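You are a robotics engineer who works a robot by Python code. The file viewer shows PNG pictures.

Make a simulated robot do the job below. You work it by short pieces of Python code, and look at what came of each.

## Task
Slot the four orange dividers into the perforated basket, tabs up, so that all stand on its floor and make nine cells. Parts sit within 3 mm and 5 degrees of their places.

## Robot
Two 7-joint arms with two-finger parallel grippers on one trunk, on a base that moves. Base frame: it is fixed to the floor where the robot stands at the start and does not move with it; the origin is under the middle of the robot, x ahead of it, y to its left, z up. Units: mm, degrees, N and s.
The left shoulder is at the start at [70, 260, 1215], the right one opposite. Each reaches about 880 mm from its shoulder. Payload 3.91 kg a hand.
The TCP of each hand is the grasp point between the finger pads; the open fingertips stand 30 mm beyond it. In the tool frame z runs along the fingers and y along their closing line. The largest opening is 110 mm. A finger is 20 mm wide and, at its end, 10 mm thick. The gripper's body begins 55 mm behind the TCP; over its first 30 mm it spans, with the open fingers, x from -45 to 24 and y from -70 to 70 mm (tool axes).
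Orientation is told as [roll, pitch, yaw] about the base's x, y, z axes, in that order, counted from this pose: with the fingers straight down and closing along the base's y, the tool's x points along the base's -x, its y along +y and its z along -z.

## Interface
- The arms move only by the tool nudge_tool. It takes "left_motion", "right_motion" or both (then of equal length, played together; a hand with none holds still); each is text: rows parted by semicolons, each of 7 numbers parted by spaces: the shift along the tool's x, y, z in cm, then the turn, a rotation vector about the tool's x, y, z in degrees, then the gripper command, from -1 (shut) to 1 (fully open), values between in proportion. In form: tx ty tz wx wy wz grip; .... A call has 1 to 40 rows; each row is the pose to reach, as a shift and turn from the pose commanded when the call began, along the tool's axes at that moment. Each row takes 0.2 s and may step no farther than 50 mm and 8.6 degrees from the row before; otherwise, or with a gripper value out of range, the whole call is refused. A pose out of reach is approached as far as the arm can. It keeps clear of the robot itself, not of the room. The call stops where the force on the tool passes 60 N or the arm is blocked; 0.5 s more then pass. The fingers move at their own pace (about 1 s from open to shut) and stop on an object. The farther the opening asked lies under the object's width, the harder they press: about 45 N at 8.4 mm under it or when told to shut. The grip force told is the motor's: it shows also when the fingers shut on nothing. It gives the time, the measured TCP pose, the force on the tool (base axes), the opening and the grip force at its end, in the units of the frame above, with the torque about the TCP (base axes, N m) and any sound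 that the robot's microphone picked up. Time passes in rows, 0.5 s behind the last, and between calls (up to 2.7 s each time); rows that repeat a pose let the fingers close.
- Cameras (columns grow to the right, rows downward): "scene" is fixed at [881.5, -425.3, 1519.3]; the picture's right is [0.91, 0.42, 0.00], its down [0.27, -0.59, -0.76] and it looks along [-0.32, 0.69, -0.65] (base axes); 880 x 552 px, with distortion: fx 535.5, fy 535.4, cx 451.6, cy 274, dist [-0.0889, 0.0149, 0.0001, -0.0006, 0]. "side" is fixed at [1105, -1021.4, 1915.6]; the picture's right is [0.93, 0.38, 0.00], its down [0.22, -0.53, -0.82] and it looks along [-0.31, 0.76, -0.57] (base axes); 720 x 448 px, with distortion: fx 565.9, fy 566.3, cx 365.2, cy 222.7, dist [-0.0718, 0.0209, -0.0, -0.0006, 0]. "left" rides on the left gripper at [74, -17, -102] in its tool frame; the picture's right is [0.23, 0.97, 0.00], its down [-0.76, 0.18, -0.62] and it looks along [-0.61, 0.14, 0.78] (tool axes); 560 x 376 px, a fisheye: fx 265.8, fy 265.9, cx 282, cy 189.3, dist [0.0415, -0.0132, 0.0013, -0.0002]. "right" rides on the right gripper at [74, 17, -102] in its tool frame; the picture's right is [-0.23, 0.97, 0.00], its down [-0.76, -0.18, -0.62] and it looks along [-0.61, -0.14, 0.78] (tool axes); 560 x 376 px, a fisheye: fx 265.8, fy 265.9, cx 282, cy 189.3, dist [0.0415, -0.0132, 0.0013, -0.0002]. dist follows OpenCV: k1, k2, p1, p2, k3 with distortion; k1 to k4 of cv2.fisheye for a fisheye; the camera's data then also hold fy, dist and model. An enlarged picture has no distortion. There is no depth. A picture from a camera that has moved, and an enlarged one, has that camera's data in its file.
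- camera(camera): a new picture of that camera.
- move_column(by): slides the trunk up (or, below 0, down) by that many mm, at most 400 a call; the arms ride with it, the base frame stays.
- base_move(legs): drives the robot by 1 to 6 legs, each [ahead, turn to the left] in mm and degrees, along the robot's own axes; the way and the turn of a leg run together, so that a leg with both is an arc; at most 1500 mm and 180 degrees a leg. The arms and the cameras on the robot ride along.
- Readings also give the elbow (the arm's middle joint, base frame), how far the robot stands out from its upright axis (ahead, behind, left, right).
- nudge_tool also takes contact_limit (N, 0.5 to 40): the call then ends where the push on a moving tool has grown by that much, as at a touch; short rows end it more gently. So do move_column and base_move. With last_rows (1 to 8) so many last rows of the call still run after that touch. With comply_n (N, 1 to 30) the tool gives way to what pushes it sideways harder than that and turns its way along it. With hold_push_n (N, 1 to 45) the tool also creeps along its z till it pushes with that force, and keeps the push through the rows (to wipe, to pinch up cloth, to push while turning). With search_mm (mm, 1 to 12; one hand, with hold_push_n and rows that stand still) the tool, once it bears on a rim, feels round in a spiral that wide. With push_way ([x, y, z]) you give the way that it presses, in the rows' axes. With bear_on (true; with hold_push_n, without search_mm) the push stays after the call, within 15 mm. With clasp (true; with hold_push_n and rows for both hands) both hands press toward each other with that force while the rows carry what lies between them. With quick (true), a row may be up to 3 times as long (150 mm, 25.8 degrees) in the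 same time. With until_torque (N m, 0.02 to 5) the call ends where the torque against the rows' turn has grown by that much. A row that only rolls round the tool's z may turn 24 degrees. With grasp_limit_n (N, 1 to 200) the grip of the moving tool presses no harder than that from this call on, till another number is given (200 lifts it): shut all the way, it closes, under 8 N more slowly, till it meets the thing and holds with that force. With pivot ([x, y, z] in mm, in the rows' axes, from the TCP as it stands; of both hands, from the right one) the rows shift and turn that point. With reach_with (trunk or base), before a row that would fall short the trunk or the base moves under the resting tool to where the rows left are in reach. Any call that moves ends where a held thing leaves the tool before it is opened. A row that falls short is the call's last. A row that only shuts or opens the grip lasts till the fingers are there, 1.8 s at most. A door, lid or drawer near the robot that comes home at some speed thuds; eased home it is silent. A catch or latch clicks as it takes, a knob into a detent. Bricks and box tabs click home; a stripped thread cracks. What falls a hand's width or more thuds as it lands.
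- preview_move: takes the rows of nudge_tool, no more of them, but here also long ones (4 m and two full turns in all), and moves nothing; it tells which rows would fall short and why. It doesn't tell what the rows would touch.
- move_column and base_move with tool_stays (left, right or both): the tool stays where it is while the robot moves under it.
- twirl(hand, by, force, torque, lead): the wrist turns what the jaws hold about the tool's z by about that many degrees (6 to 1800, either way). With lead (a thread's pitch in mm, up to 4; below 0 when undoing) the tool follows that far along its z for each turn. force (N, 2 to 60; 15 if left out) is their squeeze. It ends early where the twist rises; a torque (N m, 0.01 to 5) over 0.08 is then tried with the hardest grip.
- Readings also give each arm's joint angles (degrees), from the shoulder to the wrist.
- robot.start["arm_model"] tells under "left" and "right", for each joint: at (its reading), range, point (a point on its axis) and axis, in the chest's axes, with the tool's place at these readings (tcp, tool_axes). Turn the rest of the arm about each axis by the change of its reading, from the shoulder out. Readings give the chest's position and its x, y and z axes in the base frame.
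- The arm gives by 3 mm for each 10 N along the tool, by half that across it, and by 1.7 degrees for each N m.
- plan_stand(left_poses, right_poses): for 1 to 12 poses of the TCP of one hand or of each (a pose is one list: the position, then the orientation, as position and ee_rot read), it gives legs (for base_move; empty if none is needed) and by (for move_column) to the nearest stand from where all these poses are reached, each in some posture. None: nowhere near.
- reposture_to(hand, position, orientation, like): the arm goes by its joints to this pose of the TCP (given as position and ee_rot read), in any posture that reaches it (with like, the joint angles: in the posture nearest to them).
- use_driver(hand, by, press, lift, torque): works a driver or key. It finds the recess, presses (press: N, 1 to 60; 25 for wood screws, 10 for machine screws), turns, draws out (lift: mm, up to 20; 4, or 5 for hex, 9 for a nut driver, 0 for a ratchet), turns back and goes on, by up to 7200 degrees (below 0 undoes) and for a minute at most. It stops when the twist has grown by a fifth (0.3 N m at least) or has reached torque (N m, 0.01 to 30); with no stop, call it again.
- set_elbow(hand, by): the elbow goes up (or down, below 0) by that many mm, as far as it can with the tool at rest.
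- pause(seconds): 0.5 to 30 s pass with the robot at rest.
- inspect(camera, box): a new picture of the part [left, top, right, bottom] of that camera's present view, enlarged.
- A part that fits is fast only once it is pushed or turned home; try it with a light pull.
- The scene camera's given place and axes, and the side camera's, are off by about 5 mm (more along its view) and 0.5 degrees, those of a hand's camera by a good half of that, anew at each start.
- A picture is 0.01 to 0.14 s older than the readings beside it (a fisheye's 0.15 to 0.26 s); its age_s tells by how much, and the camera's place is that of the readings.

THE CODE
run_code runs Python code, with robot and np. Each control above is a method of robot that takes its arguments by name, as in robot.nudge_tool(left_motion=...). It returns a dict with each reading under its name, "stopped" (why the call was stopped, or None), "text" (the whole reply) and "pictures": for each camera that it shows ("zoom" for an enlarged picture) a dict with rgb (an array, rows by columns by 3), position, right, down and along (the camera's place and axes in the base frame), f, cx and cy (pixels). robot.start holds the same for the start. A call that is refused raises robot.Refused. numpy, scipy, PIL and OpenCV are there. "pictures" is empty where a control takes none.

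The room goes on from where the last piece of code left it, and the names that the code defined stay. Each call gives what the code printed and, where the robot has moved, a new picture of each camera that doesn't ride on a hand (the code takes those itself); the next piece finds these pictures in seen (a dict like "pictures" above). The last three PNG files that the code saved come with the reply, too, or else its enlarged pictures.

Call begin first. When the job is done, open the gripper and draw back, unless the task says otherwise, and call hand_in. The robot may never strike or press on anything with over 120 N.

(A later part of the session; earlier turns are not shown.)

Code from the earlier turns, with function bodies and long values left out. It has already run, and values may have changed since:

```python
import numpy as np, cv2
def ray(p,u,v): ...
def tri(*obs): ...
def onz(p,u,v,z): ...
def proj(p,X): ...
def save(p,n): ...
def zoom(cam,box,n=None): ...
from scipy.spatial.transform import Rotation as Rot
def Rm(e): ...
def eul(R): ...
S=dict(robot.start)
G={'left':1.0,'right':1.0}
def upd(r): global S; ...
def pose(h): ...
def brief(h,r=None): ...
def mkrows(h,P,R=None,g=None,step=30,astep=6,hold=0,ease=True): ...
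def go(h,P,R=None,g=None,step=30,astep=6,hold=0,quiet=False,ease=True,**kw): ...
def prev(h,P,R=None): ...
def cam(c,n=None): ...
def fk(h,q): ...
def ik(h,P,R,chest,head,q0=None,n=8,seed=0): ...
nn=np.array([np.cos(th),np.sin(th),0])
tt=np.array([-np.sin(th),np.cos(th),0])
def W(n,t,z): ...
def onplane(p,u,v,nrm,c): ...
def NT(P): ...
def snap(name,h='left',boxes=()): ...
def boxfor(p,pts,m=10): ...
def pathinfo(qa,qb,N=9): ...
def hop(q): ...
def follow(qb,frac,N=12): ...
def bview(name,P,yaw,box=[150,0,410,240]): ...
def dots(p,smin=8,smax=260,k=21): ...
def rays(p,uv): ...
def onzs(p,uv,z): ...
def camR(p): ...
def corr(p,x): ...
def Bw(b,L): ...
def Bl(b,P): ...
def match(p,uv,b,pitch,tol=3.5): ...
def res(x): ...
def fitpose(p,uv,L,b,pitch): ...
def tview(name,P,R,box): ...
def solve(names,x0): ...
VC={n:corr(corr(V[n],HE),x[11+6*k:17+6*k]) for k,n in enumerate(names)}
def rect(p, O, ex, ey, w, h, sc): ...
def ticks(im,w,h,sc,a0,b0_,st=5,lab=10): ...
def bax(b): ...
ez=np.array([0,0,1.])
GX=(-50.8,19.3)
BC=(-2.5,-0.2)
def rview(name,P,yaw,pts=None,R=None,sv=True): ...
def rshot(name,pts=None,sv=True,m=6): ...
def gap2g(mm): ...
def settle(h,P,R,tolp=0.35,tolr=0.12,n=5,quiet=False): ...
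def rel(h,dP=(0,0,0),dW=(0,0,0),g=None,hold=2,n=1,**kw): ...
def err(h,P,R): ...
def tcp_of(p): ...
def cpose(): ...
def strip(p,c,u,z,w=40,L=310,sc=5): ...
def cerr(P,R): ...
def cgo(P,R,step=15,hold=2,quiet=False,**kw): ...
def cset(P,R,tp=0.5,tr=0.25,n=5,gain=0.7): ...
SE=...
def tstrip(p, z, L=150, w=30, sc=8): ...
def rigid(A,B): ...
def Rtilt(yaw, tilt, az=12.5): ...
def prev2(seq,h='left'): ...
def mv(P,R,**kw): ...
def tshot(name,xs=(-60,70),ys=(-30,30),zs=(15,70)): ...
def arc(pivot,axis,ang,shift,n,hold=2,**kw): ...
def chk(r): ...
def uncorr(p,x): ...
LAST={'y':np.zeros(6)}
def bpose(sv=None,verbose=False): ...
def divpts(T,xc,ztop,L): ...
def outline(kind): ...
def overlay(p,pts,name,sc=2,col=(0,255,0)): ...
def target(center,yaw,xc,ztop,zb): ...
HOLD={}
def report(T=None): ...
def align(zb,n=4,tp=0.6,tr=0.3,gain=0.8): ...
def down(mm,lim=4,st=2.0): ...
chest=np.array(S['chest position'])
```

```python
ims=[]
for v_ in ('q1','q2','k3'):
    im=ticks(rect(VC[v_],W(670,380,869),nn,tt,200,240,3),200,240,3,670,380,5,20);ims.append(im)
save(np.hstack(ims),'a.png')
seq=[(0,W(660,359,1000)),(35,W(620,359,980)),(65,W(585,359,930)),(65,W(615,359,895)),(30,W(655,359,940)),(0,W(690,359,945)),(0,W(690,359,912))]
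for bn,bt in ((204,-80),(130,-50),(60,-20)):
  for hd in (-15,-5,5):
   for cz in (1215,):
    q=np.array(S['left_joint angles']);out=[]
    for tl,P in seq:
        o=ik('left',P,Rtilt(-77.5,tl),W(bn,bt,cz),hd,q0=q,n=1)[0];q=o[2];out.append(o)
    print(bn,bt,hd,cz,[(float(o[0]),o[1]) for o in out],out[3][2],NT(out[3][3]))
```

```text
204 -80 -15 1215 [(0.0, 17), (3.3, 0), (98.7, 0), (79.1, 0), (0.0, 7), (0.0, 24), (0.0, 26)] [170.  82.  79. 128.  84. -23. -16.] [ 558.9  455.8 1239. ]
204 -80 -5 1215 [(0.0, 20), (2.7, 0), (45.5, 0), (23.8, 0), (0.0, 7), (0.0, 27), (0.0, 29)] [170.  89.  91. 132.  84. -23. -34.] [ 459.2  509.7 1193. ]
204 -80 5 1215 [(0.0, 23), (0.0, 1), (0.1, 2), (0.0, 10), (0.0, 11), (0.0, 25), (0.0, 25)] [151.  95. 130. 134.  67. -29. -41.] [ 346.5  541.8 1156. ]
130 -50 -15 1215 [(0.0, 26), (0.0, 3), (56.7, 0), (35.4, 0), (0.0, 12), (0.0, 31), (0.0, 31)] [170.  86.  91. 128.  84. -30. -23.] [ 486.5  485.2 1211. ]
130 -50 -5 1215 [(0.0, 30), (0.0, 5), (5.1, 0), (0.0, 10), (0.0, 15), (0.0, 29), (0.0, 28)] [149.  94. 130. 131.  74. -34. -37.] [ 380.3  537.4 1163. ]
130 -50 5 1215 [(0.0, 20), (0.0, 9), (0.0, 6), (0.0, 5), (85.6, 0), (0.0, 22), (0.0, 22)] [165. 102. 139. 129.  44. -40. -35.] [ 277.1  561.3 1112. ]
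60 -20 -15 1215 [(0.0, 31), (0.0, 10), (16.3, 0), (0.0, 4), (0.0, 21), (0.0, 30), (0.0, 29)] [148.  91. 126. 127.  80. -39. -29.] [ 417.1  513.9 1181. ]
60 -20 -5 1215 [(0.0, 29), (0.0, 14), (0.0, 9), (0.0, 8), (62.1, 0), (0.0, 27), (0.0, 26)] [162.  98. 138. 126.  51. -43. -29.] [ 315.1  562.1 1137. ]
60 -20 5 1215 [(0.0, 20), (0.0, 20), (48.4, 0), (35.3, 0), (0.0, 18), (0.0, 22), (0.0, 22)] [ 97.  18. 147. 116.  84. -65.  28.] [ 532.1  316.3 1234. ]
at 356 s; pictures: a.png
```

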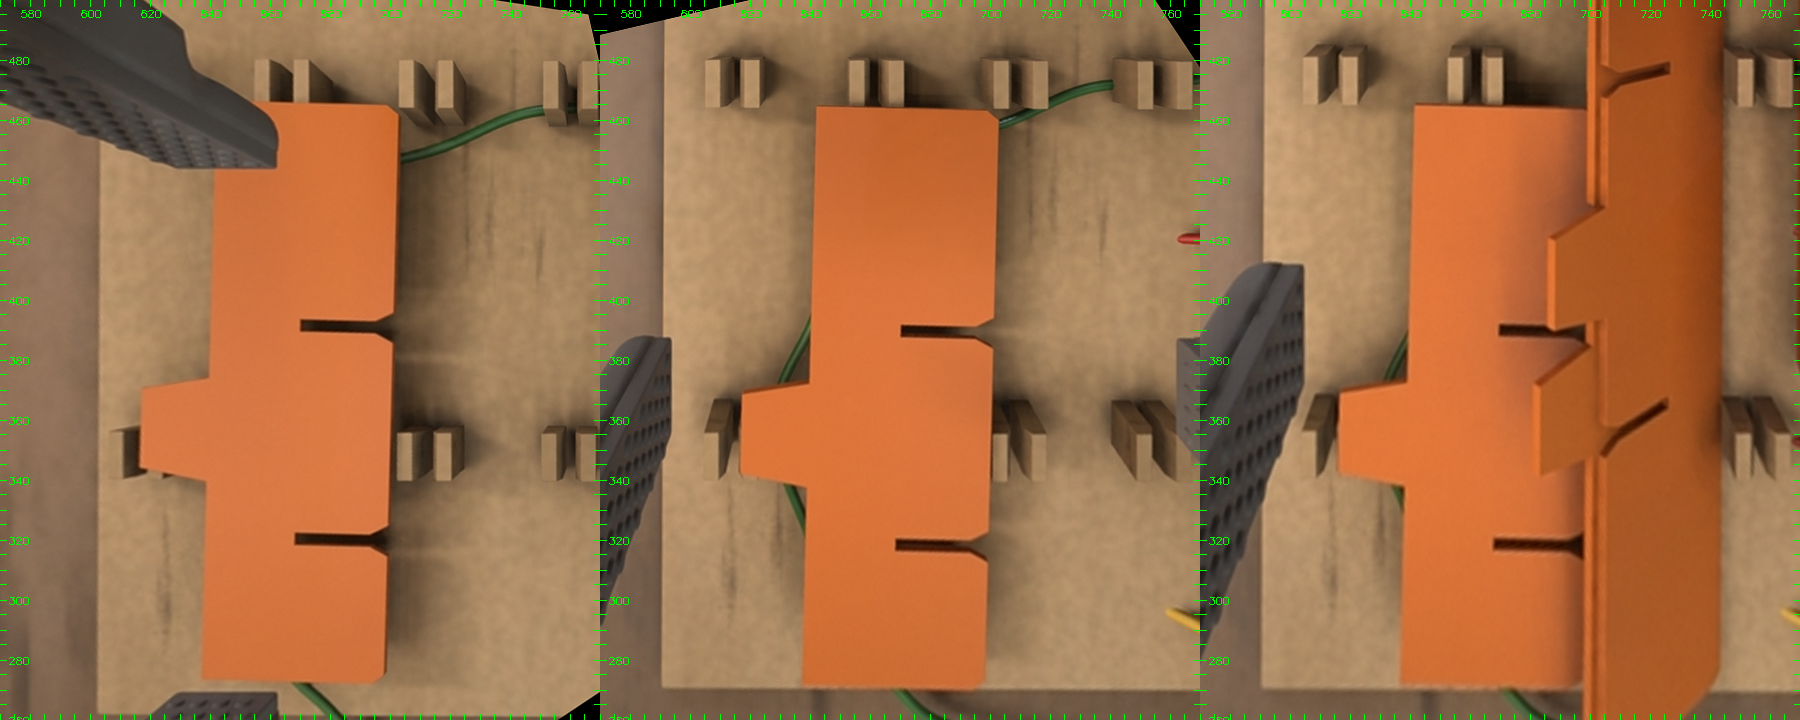

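```python
al=np.radians(38);az=12.5-1.3
n3=np.array([np.cos(np.radians(az)),np.sin(np.radians(az)),0]);u3=np.cross(ez,n3)
up3=-n3*np.cos(al)+ez*np.sin(al);nr3=n3*np.sin(al)+ez*np.cos(al)
Fp=W(671,393,869)+nr3*1.5
edge=Fp+up3*30.5
Rg=Rtilt(az-90,52,az)
Pg=edge+up3*(30-21)
sq=[(W(670,390,1000),Rtilt(az-90,22,az)),(Pg+up3*36+ez*8,Rg),(Pg+up3*30,Rg),(Pg,Rg),(W(665,393,935),Rtilt(az-90,26,az)),(W(688,393,940),Rtilt(az-90,0,az))]
for hd in (-2,1,4):
    q=np.array(S['left_joint angles']);out=[]
    for P,R in sq:
        o=ik('left',P,R,chest,hd,q0=q,n=1)[0];q=o[2];out.append(o)
    print(hd,[(float(o[0]),o[1]) for o in out],out[3][2])
mv(W(760,160,1040),Rm([0,0,-100]),g=gap2g(44))
r=chk(upd(robot.base_move(legs=[[0,24.5]],contact_limit=15)));brief('left');print(S['robot x, y, heading'],NT(S['left_position']),S['right_position'])
chest=np.array(S['chest position']);head=np.degrees(np.arctan2(S['chest axes'][0][1],S['chest axes'][0][0]))
prev2(sq)
```

```text
-2 [(0.0, 15), (0.0, 8), (0.0, 10), (0.0, 15), (0.0, 16), (0.0, 30)] [147.  76. 120. 129.  64. -30. -12.]
1 [(0.0, 16), (0.0, 8), (0.0, 10), (0.0, 15), (0.0, 17), (0.0, 29)] [147.  75. 128. 129.  56. -32. -11.]
4 [(0.0, 18), (0.0, 9), (0.0, 11), (0.0, 12), (0.0, 19), (0.0, 29)] [148.  77. 135. 129.  46. -33.  -9.]
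left t 358.6 pos [705.7, 321.3, 1040.9] rot [-0.1, 0.2, -100.0] F [0.0, 0.6, -0.1] M [0.0, -0.04, 0.02] gap 44.3 gf 0.1 q [126.8, 4.9, 106.9, 128.8, 51.4, 16.9, 59.0] elb [683.2, 118.9, 1433.1] stop None
left t 362.5 pos [515.4, 494.6, 1040.6] rot [-0.2, 0.1, -75.4] F [0.8, 0.1, 0.1] M [-0.05, 0.01, -0.02] gap 44.3 gf 0.0 q [126.8, 5.0, 106.9, 128.8, 51.4, 16.8, 59.1] elb [582.8, 299.8, 1433.4] stop None
[215.6, -31.1, 1.4] [ 610.2  371.3 1040.6] [646.1, -205.7, 1150.7]
every row is in reach
at 363 s; pictures: scene, side
```

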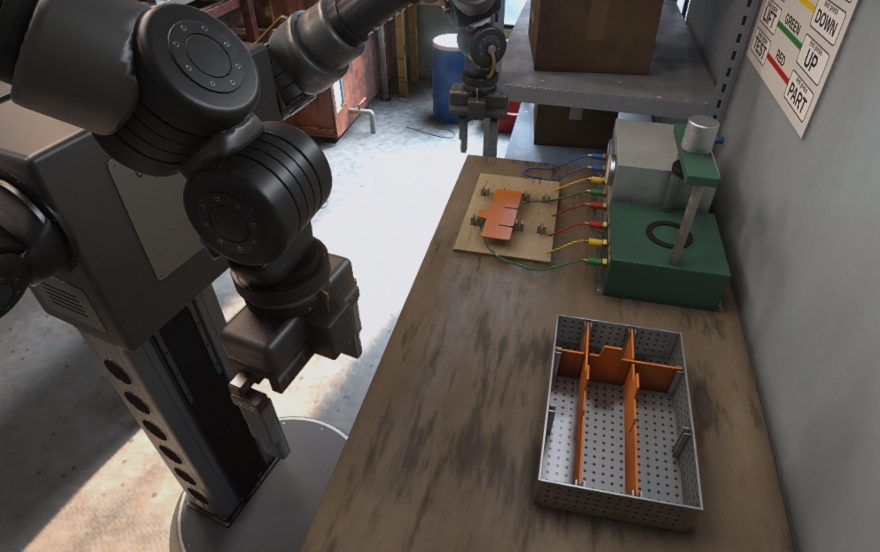

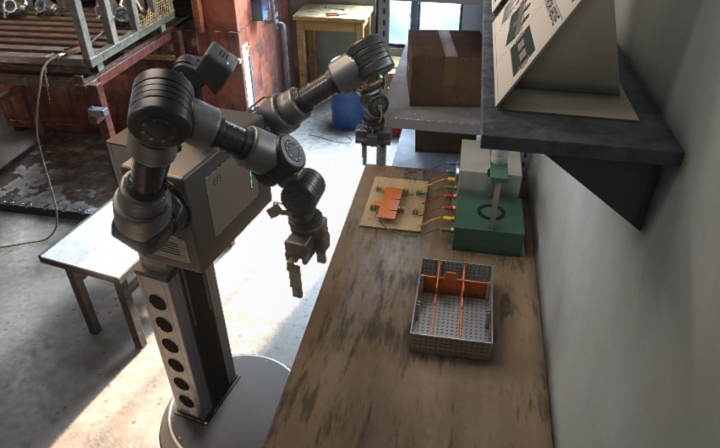

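```python
mv(*sq[0])
mv(*sq[1],step=14,astep=4)
cgo(*sq[2],step=6)
w1=tshot('w1',ys=(-40,40),zs=(15,70))
t,Rt_=w1['T']
print('lower tip inner/outer',NT(t+Rt_@[0,-22.15,30]),NT(t+Rt_@[0,-32.15,30]),'edge in tool',Rt_.T@(W(640.5,393,869)-t))
a=ticks(rect(w1,W(650,400,872),nn,tt,120,140,5),120,140,5,650,400,5,10)
b=tstrip(w1,(Rt_.T@(W(640.5,393,869)-t))[2],w=70,L=140,sc=6)
save(a,'a.png');save(b,'b.png')
```

```text
left t 364.1 pos [570.2, 526.0, 999.9] rot [21.8, 0.0, -78.9] F [0.5, -0.6, -0.2] M [0.01, -0.03, 0.0] gap 44.3 gf 0.0 q [125.3, 16.5, 113.5, 127.5, 57.9, -8.0, 49.5] elb [572.1, 370.5, 1409.0] stop None
left t 366.4 pos [513.5, 517.7, 924.5] rot [52.1, 0.1, -78.7] F [-0.1, -0.7, -0.7] M [0.03, -0.01, 0.01] gap 44.3 gf 0.0 q [138.7, 68.7, 122.1, 136.6, 73.0, -28.9, -17.0] elb [353.2, 591.6, 1289.9] stop None
err [ 0.45 -1.08 -0.05] [ 0.07  0.02 -0.19] F [0.3, 0.1, 0.1] [-0.28, 0.36, -0.18] gap 44.3 stop None
lower tip inner/outer [627.  395.1 877.1] [620.8 395.2 869.2] edge in tool [ -1.85548459 -20.18169667  45.67373649]
at 367 s; pictures: scene, side, w1.png, a.png, b.png
```

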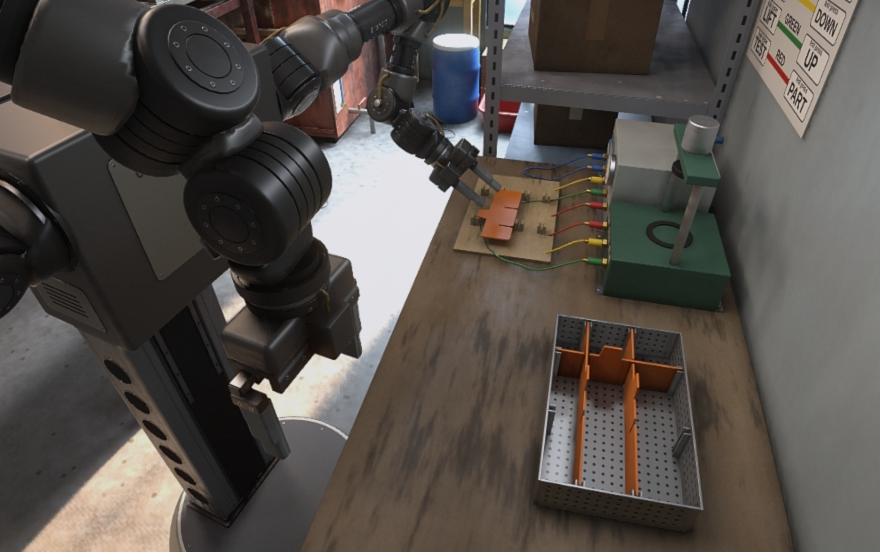

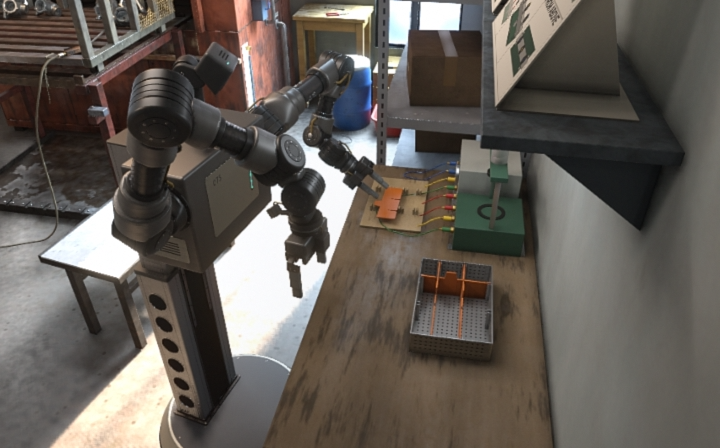

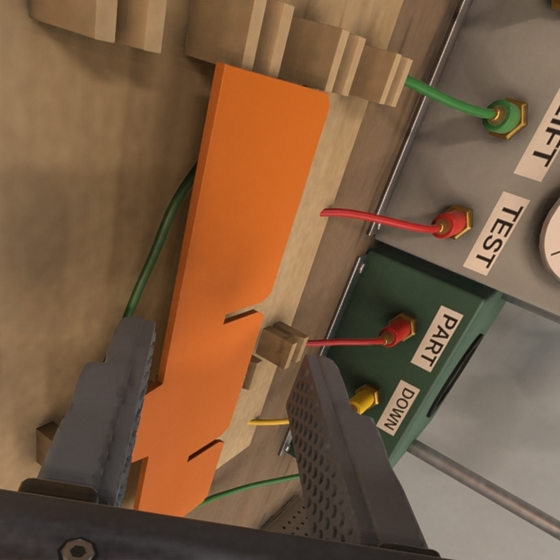

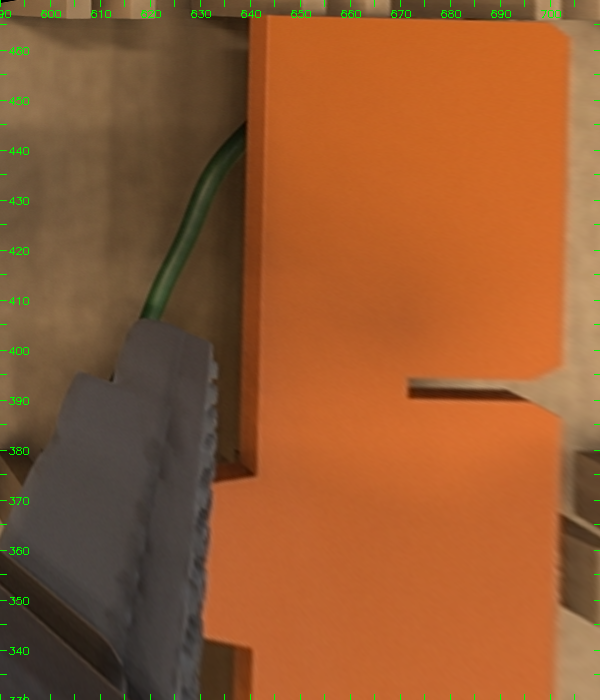

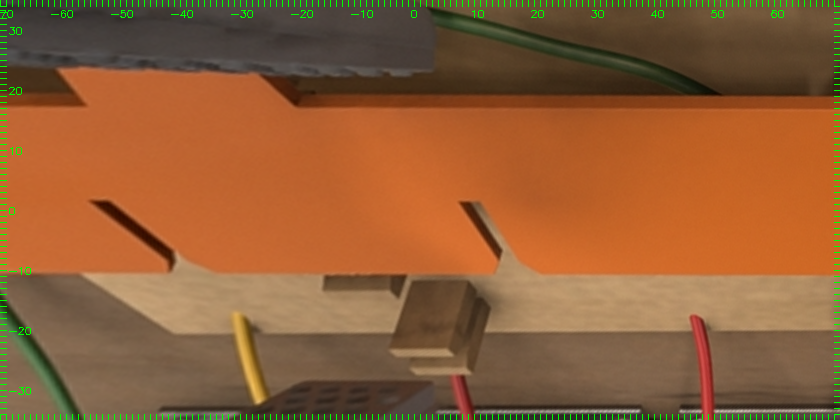

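```python
r=rel('left',Rt_[:,2]*30,n=10,contact_limit=2.5);brief('left')
t,Rt_=cpose();print('lower tip inner/outer',NT(t+Rt_@[0,-22.15,30]),NT(t+Rt_@[0,-32.15,30]))
def grip_seq(gaps,hold=2):
    rows=';'.join('0 0 0 0 0 0 %.4f'%(gap2g(x)) for x in list(gaps)+[gaps[-1]]*hold)
    G['left']=gap2g(gaps[-1]);return upd(robot.nudge_tool(left_motion=rows))
if not r['stopped']:
    grip_seq([40,36,32,28,24]);brief('left')
w2=tshot('w2',ys=(-40,40),zs=(5,60))
zoom('scene',[440,160,550,260],'s.png')
```

```text
left t 370.0 pos [541.7, 522.5, 893.3] rot [51.9, 0.0, -78.7] F [-0.7, -0.2, -0.2] M [-0.02, 0.02, -0.02] gap 44.3 gf 0.0 q [140.0, 74.2, 133.2, 129.1, 58.1, -32.6, -10.7] elb [333.8, 602.3, 1266.5] stop None
lower tip inner/outer [651.3 393.5 856.6] [645.1 393.6 848.7]
left t 371.8 pos [541.2, 523.9, 892.6] rot [52.2, 0.0, -78.8] F [-0.2, -0.3, -0.3] M [-0.01, 0.02, -0.02] gap 24.0 gf 0.1 q [140.0, 74.4, 133.2, 129.0, 58.3, -32.5, -11.0] elb [333.6, 601.6, 1265.4] stop None
at 372 s; pictures: scene, side, w2.png, s.png
```

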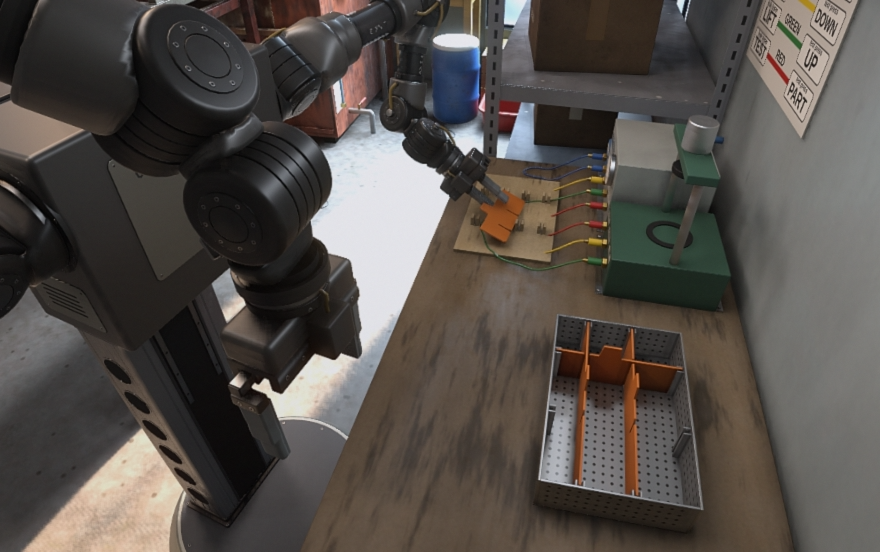

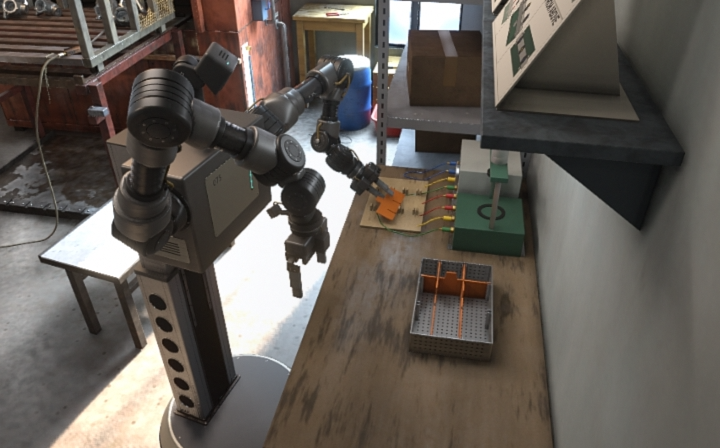

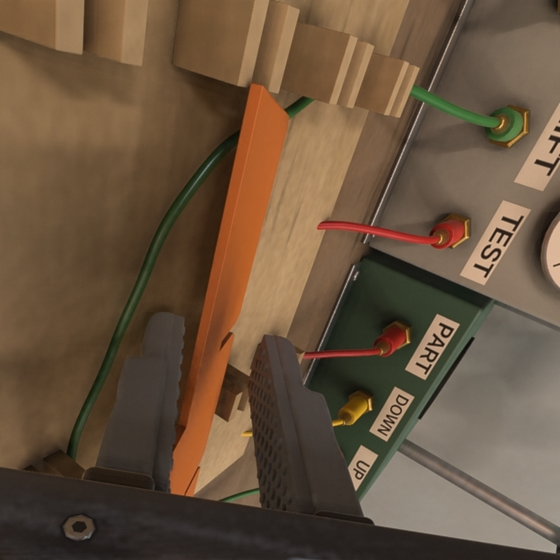

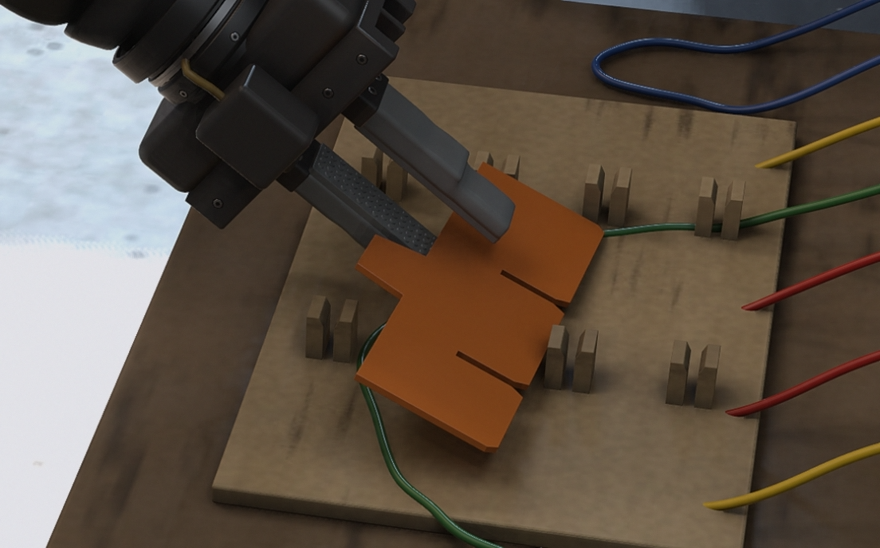

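```python
rel('left',[0,0,2.5],n=3,hold=1)
grip_seq([20,16,12,8,4.5],hold=1);brief('left')
rel('left',g=-1,hold=3);brief('left')
w3=tshot('w3',xs=(-60,85),ys=(-25,25),zs=(5,70))
save(np.vstack([tstrip(w3,z,w=24,L=200,sc=7) for z in (5,10,15,20)]),'a.png')
zoom('scene',[440,160,550,260],'s.png')
```

```text
left t 375.3 pos [541.2, 522.8, 895.5] rot [52.2, -0.1, -78.7] F [-1.3, -0.2, 0.8] M [0.0, 0.02, -0.02] gap 5.3 gf 0.0 q [140.2, 73.7, 132.7, 129.3, 58.7, -32.5, -10.6] elb [337.6, 602.0, 1267.0] stop None
left t 376.5 pos [541.6, 523.3, 897.4] rot [53.0, 0.5, -78.7] F [0.8, -1.1, 4.2] M [0.35, -0.35, -0.03] gap 2.4 gf 44.7 q [140.4, 74.4, 132.6, 129.6, 59.7, -32.7, -12.5] elb [335.9, 599.7, 1265.0] stop None
at 377 s; pictures: scene, side, w3.png, a.png, s.png
```

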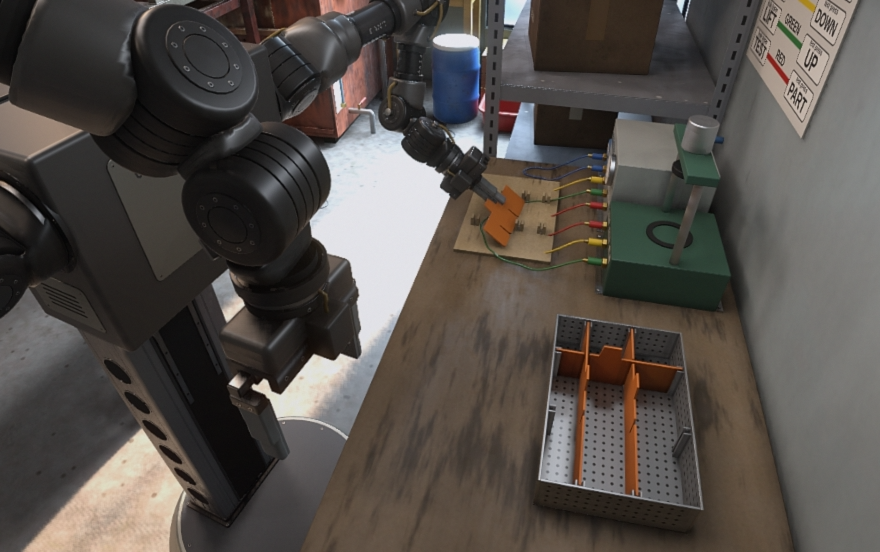

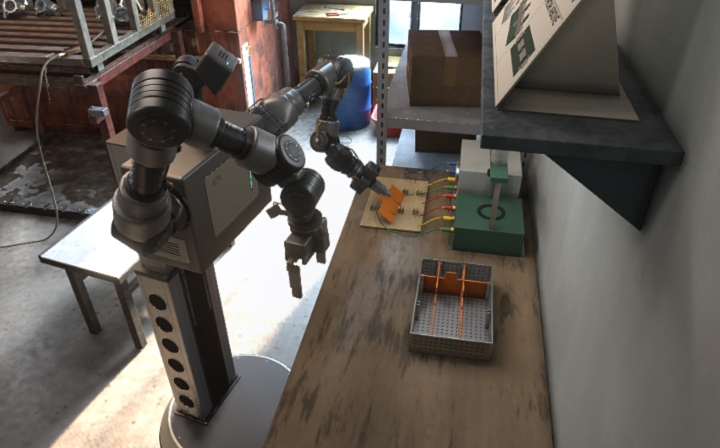

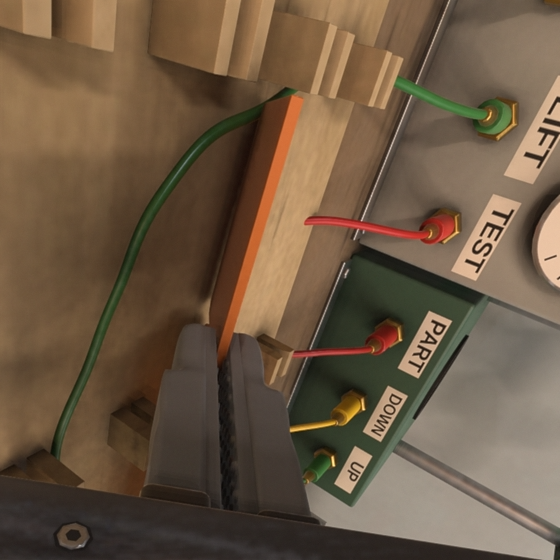

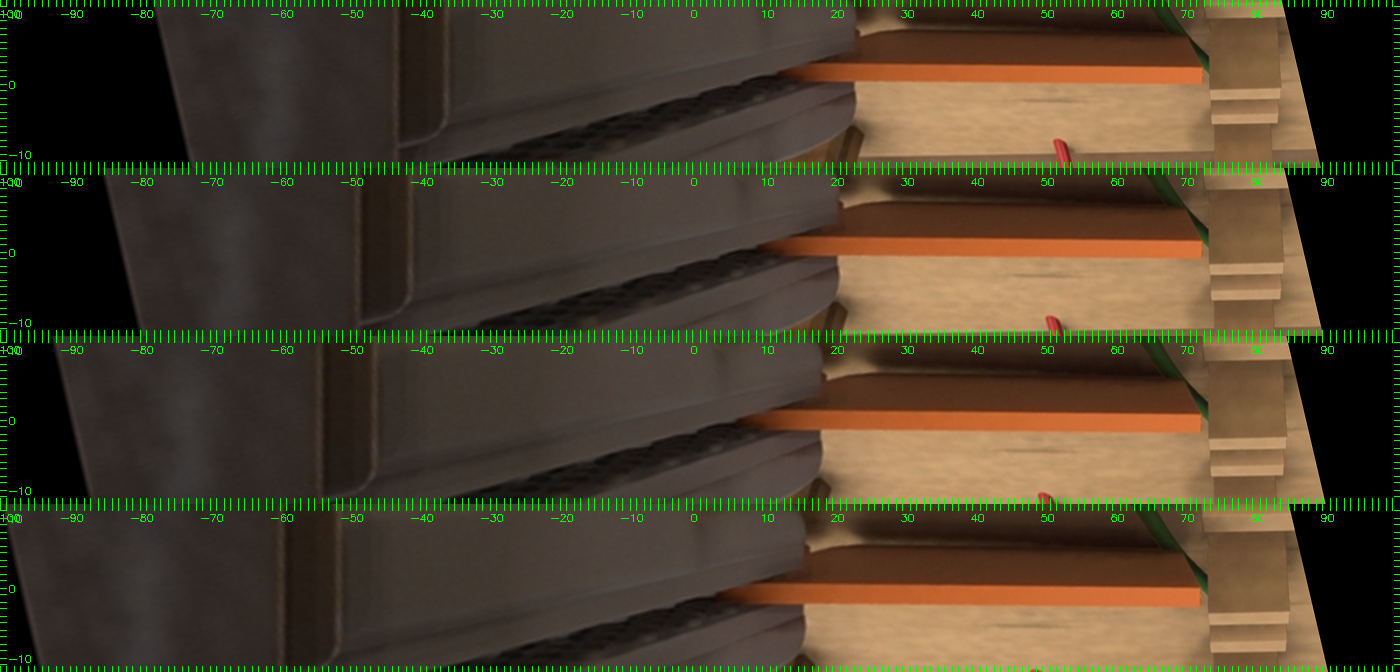

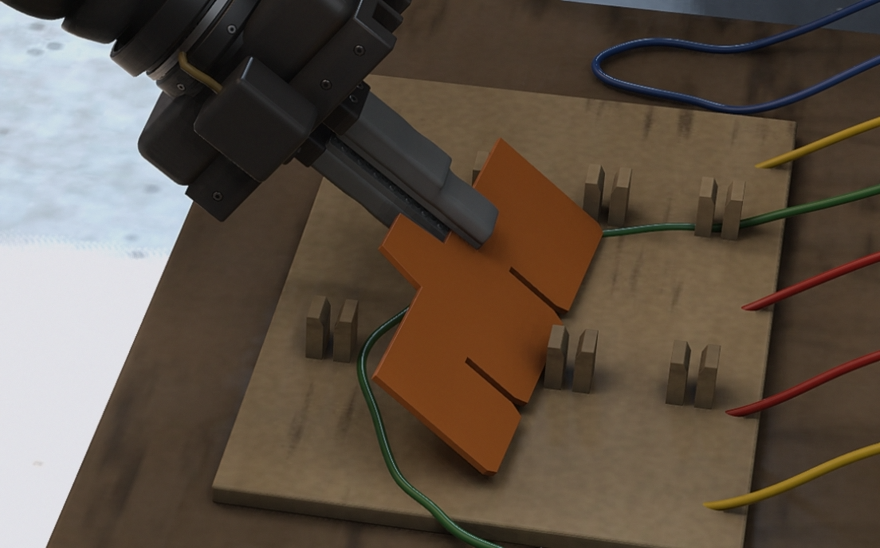

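```python
t,Rt_=cpose();print(NT(t+Rt_[:,2]*77))
chk(rel('left',-2.5*n3+4*ez,n=4,hold=2));brief('left')
t,Rt_=cpose();piv=t+Rt_[:,2]*77;print(NT(piv))
Rup=Rm([0,0,-77.5]);w=Rot.from_matrix(Rup@Rt_.T).as_rotvec(degrees=True);N=18;rows=[]
shift=(687-piv@nn)*nn
for s_ in list(np.arange(1,N+1)/N)+[1,1]:
    Pn=piv+Rot.from_rotvec(w*s_,degrees=True).as_matrix()@(t-piv)+shift*s_
    rows.append(' '.join('%.4f'%x for x in [*(Rt_.T@(Pn-t))/10,*(Rt_.T@w*s_),-1]))
r=upd(robot.nudge_tool(left_motion=';'.join(rows),contact_limit=4));brief('left')
t,Rt_=cpose();print(NT(t),NT(t+Rt_[:,2]*77),eul(Rt_))
w4=tshot('w4',xs=(-60,85),ys=(-25,25),zs=(5,70))
save(np.vstack([tstrip(w4,z,w=24,L=200,sc=7) for z in (10,15,20)]),'a.png')
zoom('scene',[440,150,560,260],'s.png')
```

```text
[704.6 392.4 851.6]
left t 377.8 pos [538.2, 522.6, 899.6] rot [52.3, 0.1, -78.7] F [0.7, 0.2, 0.6] M [0.1, -0.08, 0.0] gap 2.3 gf 44.5 q [140.4, 73.1, 131.2, 130.2, 60.4, -32.2, -11.5] elb [339.8, 601.7, 1271.7] stop None
[700.3 393.1 854.2]
left t 380.1 pos [553.1, 526.6, 918.2] rot [31.6, 0.3, -78.5] F [0.7, 0.8, 1.7] M [0.19, -0.1, 0.02] gap 2.3 gf 45.2 q [134.5, 43.3, 133.2, 129.5, 38.0, -26.7, 30.6] elb [471.1, 506.7, 1381.0] stop stopped in row 9 (left hand): the force on the tool changed by as much as was asked; the commanded pose now lies on the row's line, as far along as the tool got
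[652.3 394.6 921.4] [692.6 394.2 855.8] [ 31.53218836   0.24069278 -78.48289946]
at 380 s; pictures: scene, side, w4.png, a.png, s.png
```

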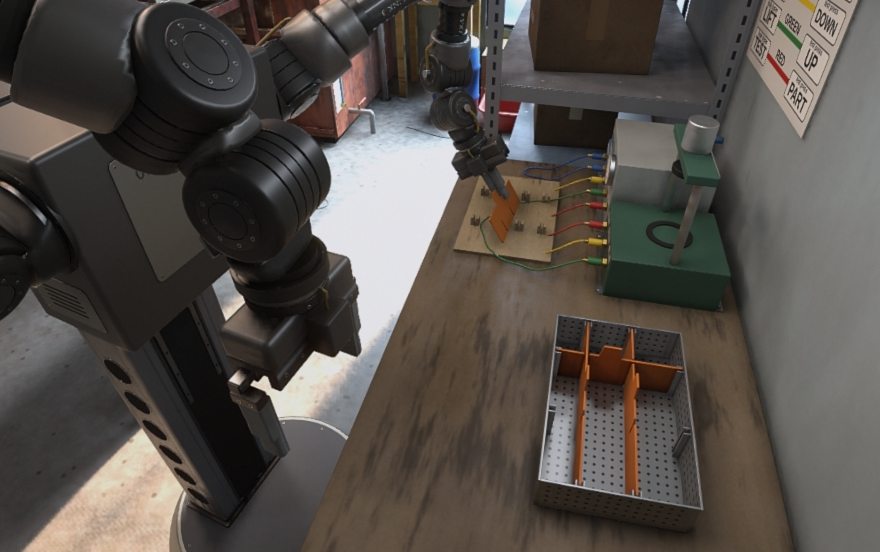

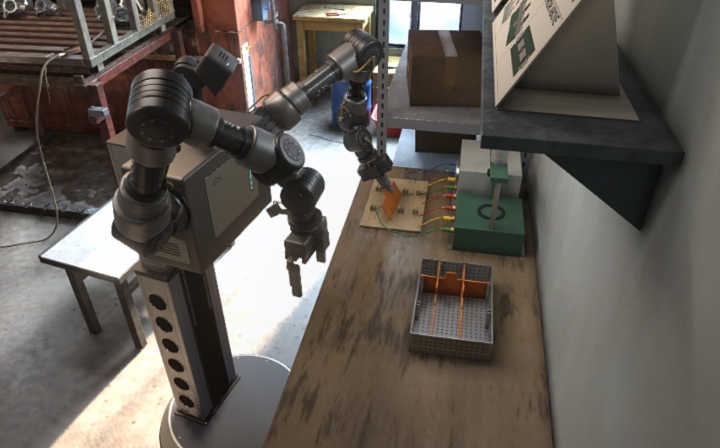

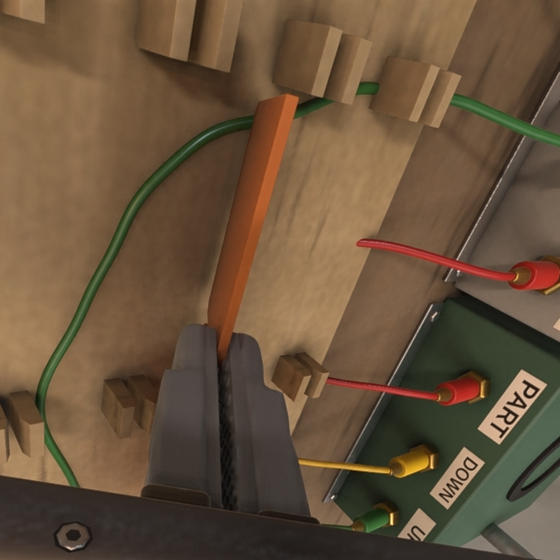

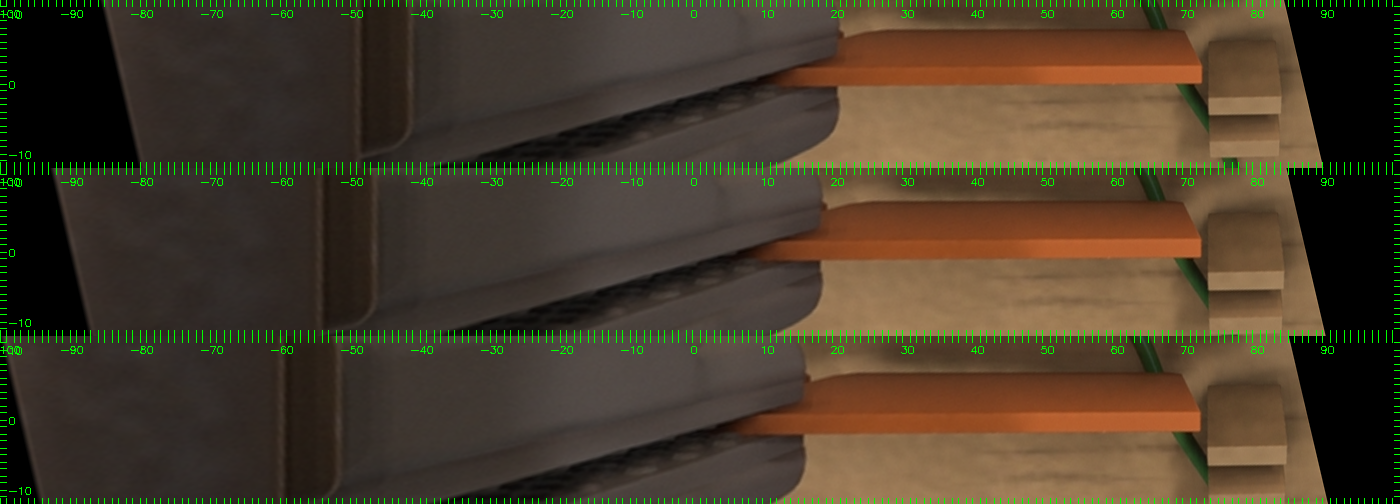

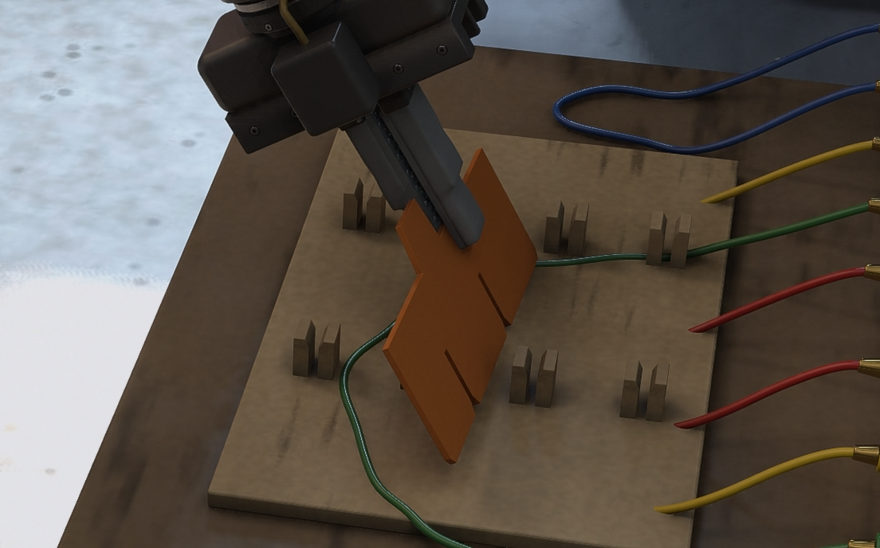

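```python
zs4=corr(zoom('scene',[440,150,560,260]),SE)
t,Rt_=w4['T']
pts={'far top':((482,148),(95,0)),'near top':((386,352),(-95,0)),'slot1':((447,350),(-48.3,-30)),'slot2':((480,273),(21.8,-30)),'tab near':((398,229),(-26.2,22)),'near bottom':((456,462),(-93,-58))}
for k,(uv,m_) in pts.items():
    X=onplane(zs4,*uv,Rt_[:,1],Rt_[:,1]@t+1.5);print(k,(Rt_.T@(X-t)).round(1),m_,NT(X))
```

```text
far top [73.1  1.5 26.5] (95, 0) [668.7 467.6 899.9]
near top [-123.     1.5    6.6] (-95, 0) [654.9 271.6 916. ]
slot1 [-72.5   1.5  42.1] (-48.3, -30) [674.3 321.9 886. ]
slot2 [-1.4  1.5 49.1] (21.8, -30) [679.2 392.9 880.3]
tab near [-52.3   1.5  -9.2] (-26.2, 22) [647.9 342.4 929.8]
near bottom [-121.3    1.5   66.9] (-93, -58) [686.5 273.  864.6]
at 380 s; pictures: 439_zoom.png
```

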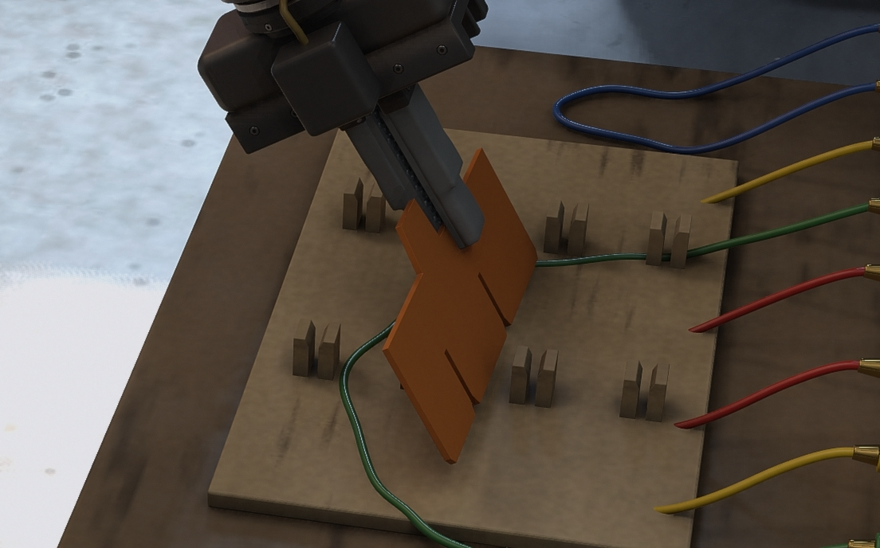

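```python
a_=np.radians(5.7);A=np.array([[np.cos(a_),0,np.sin(a_)],[0,1,0],[-np.sin(a_),0,np.cos(a_)]]).T
t,Rt_=cpose();lc=np.array([66,0,86.]);piv=t+Rt_@lc;print(NT(piv))
Rn=Rup@A.T;w=Rot.from_matrix(Rn@Rt_.T).as_rotvec(degrees=True);N=14;rows=[]
for s_ in list(np.arange(1,N+1)/N)+[1,1]:
    Pn=piv+Rot.from_rotvec(w*s_,degrees=True).as_matrix()@(t-piv)+(687-piv@nn)*nn*s_+ez*4*min(1,s_*5)
    rows.append(' '.join('%.4f'%x for x in [*(Rt_.T@(Pn-t))/10,*(Rt_.T@w*s_),-1]))
r=upd(robot.nudge_tool(left_motion=';'.join(rows),contact_limit=5));brief('left')
t,Rt_=cpose();print(NT(t),NT(t+Rt_@lc),NT(t+Rt_@[-125,0,67]),eul(Rt_))
w5=tshot('w5',xs=(-60,85),ys=(-25,25),zs=(5,70))
zoom('scene',[440,150,560,260],'s.png')
```

```text
[698.4 460.1 848.4]
left t 383.5 pos [589.4, 525.2, 928.4] rot [0.0, 5.7, -77.4] F [0.6, -0.4, -0.7] M [0.0, -0.03, 0.01] gap 2.3 gf 44.9 q [118.2, 11.8, 130.3, 113.3, 32.7, 8.0, 70.8] elb [604.7, 341.1, 1370.3] stop None
[688.4 385.3 929.9] [688.3 459.3 850.7] [688.3 267.4 851. ] [-4.54491575e-02  5.58690029e+00 -7.75041218e+01]
at 384 s; pictures: scene, side, w5.png, s.png
```

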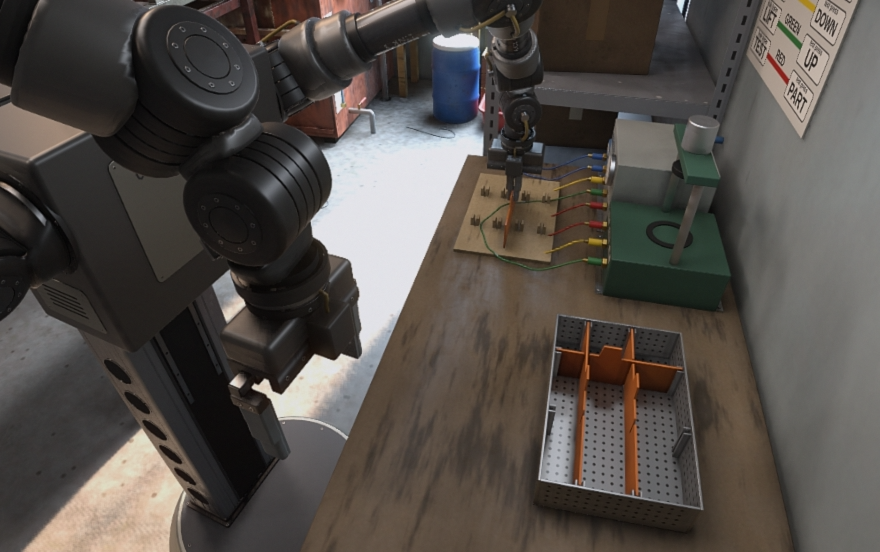

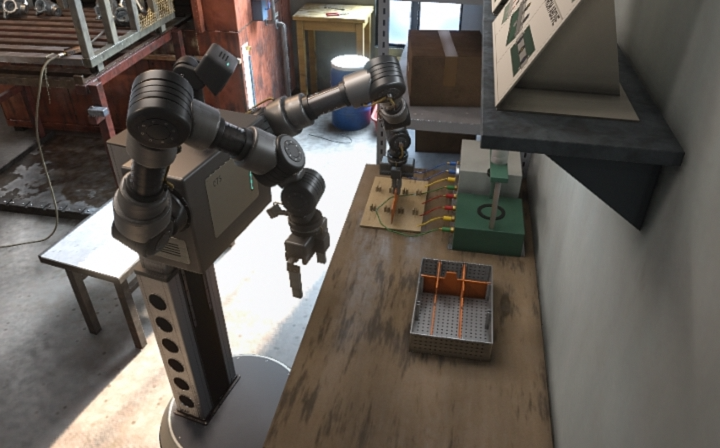

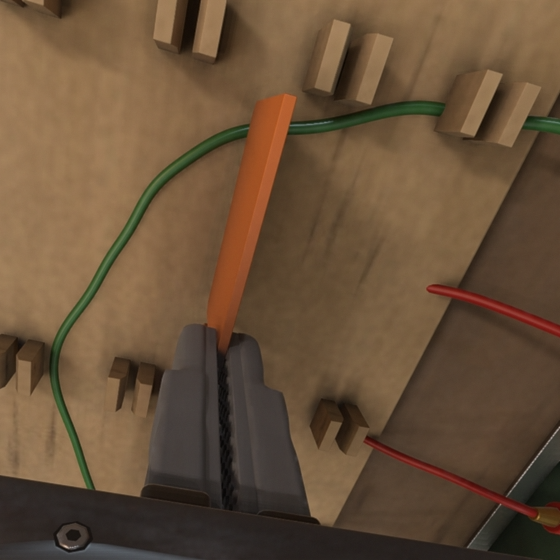

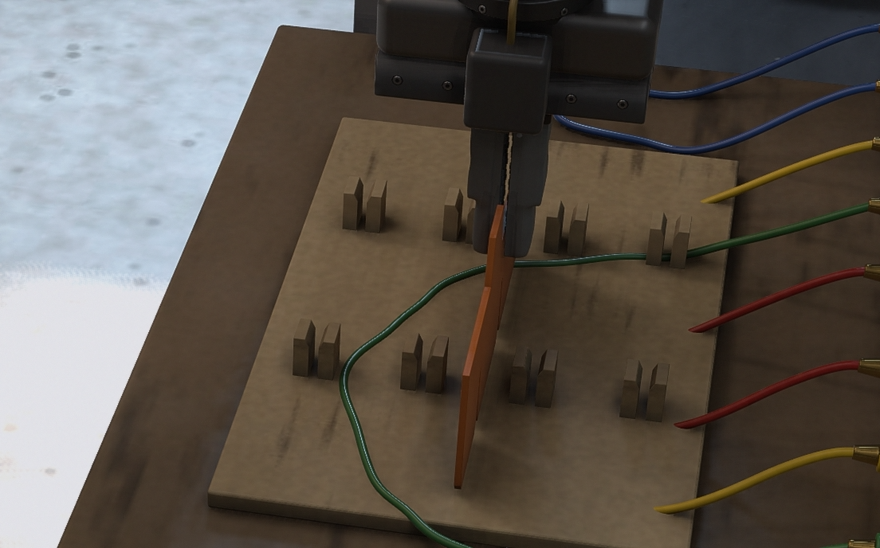

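```python
r=rel('left',[0,0,-6],n=10,contact_limit=2);brief('left');print(NT(cpose()[0]))
rel('left',g=gap2g(8.5),hold=2)
t,Rt_=cpose()
w=Rot.from_matrix(Rup@Rt_.T).as_rotvec(degrees=True)
chk(rel('left',[0,0,-10],w,n=5,contact_limit=3))
t,Rt_=cpose();print(NT(t),eul(Rt_))
chk(rel('left',(351.5-t@tt)*tt+ez*(913.5-t[2]),n=10,contact_limit=3));print(NT(cpose()[0]))
w6=tshot('w6',xs=(-30,80),ys=(-20,20),zs=(-20,65))
save(np.vstack([tstrip(w6,z,w=20,L=200,sc=7) for z in (-17,5,35)]),'a.png')
```

```text
left t 385.6 pos [589.6, 525.1, 925.8] rot [0.1, 5.4, -77.6] F [-0.1, -0.3, -0.3] M [-0.08, 0.02, -0.04] gap 2.3 gf 45.0 q [117.9, 12.1, 130.6, 112.9, 32.9, 7.9, 70.9] elb [606.1, 341.5, 1368.4] stop stopped in row 8 (left hand): the force on the tool changed by as much as was asked; the commanded pose now lies on the row's line, as far along as the tool got
[688.9 384.6 928.9]
[689.3 385.5 917.3] [ 1.50961267e-01  5.93267775e-03 -7.73197545e+01]
[689.3 351.9 912.9]
at 391 s; pictures: scene, side, w6.png, a.png
```

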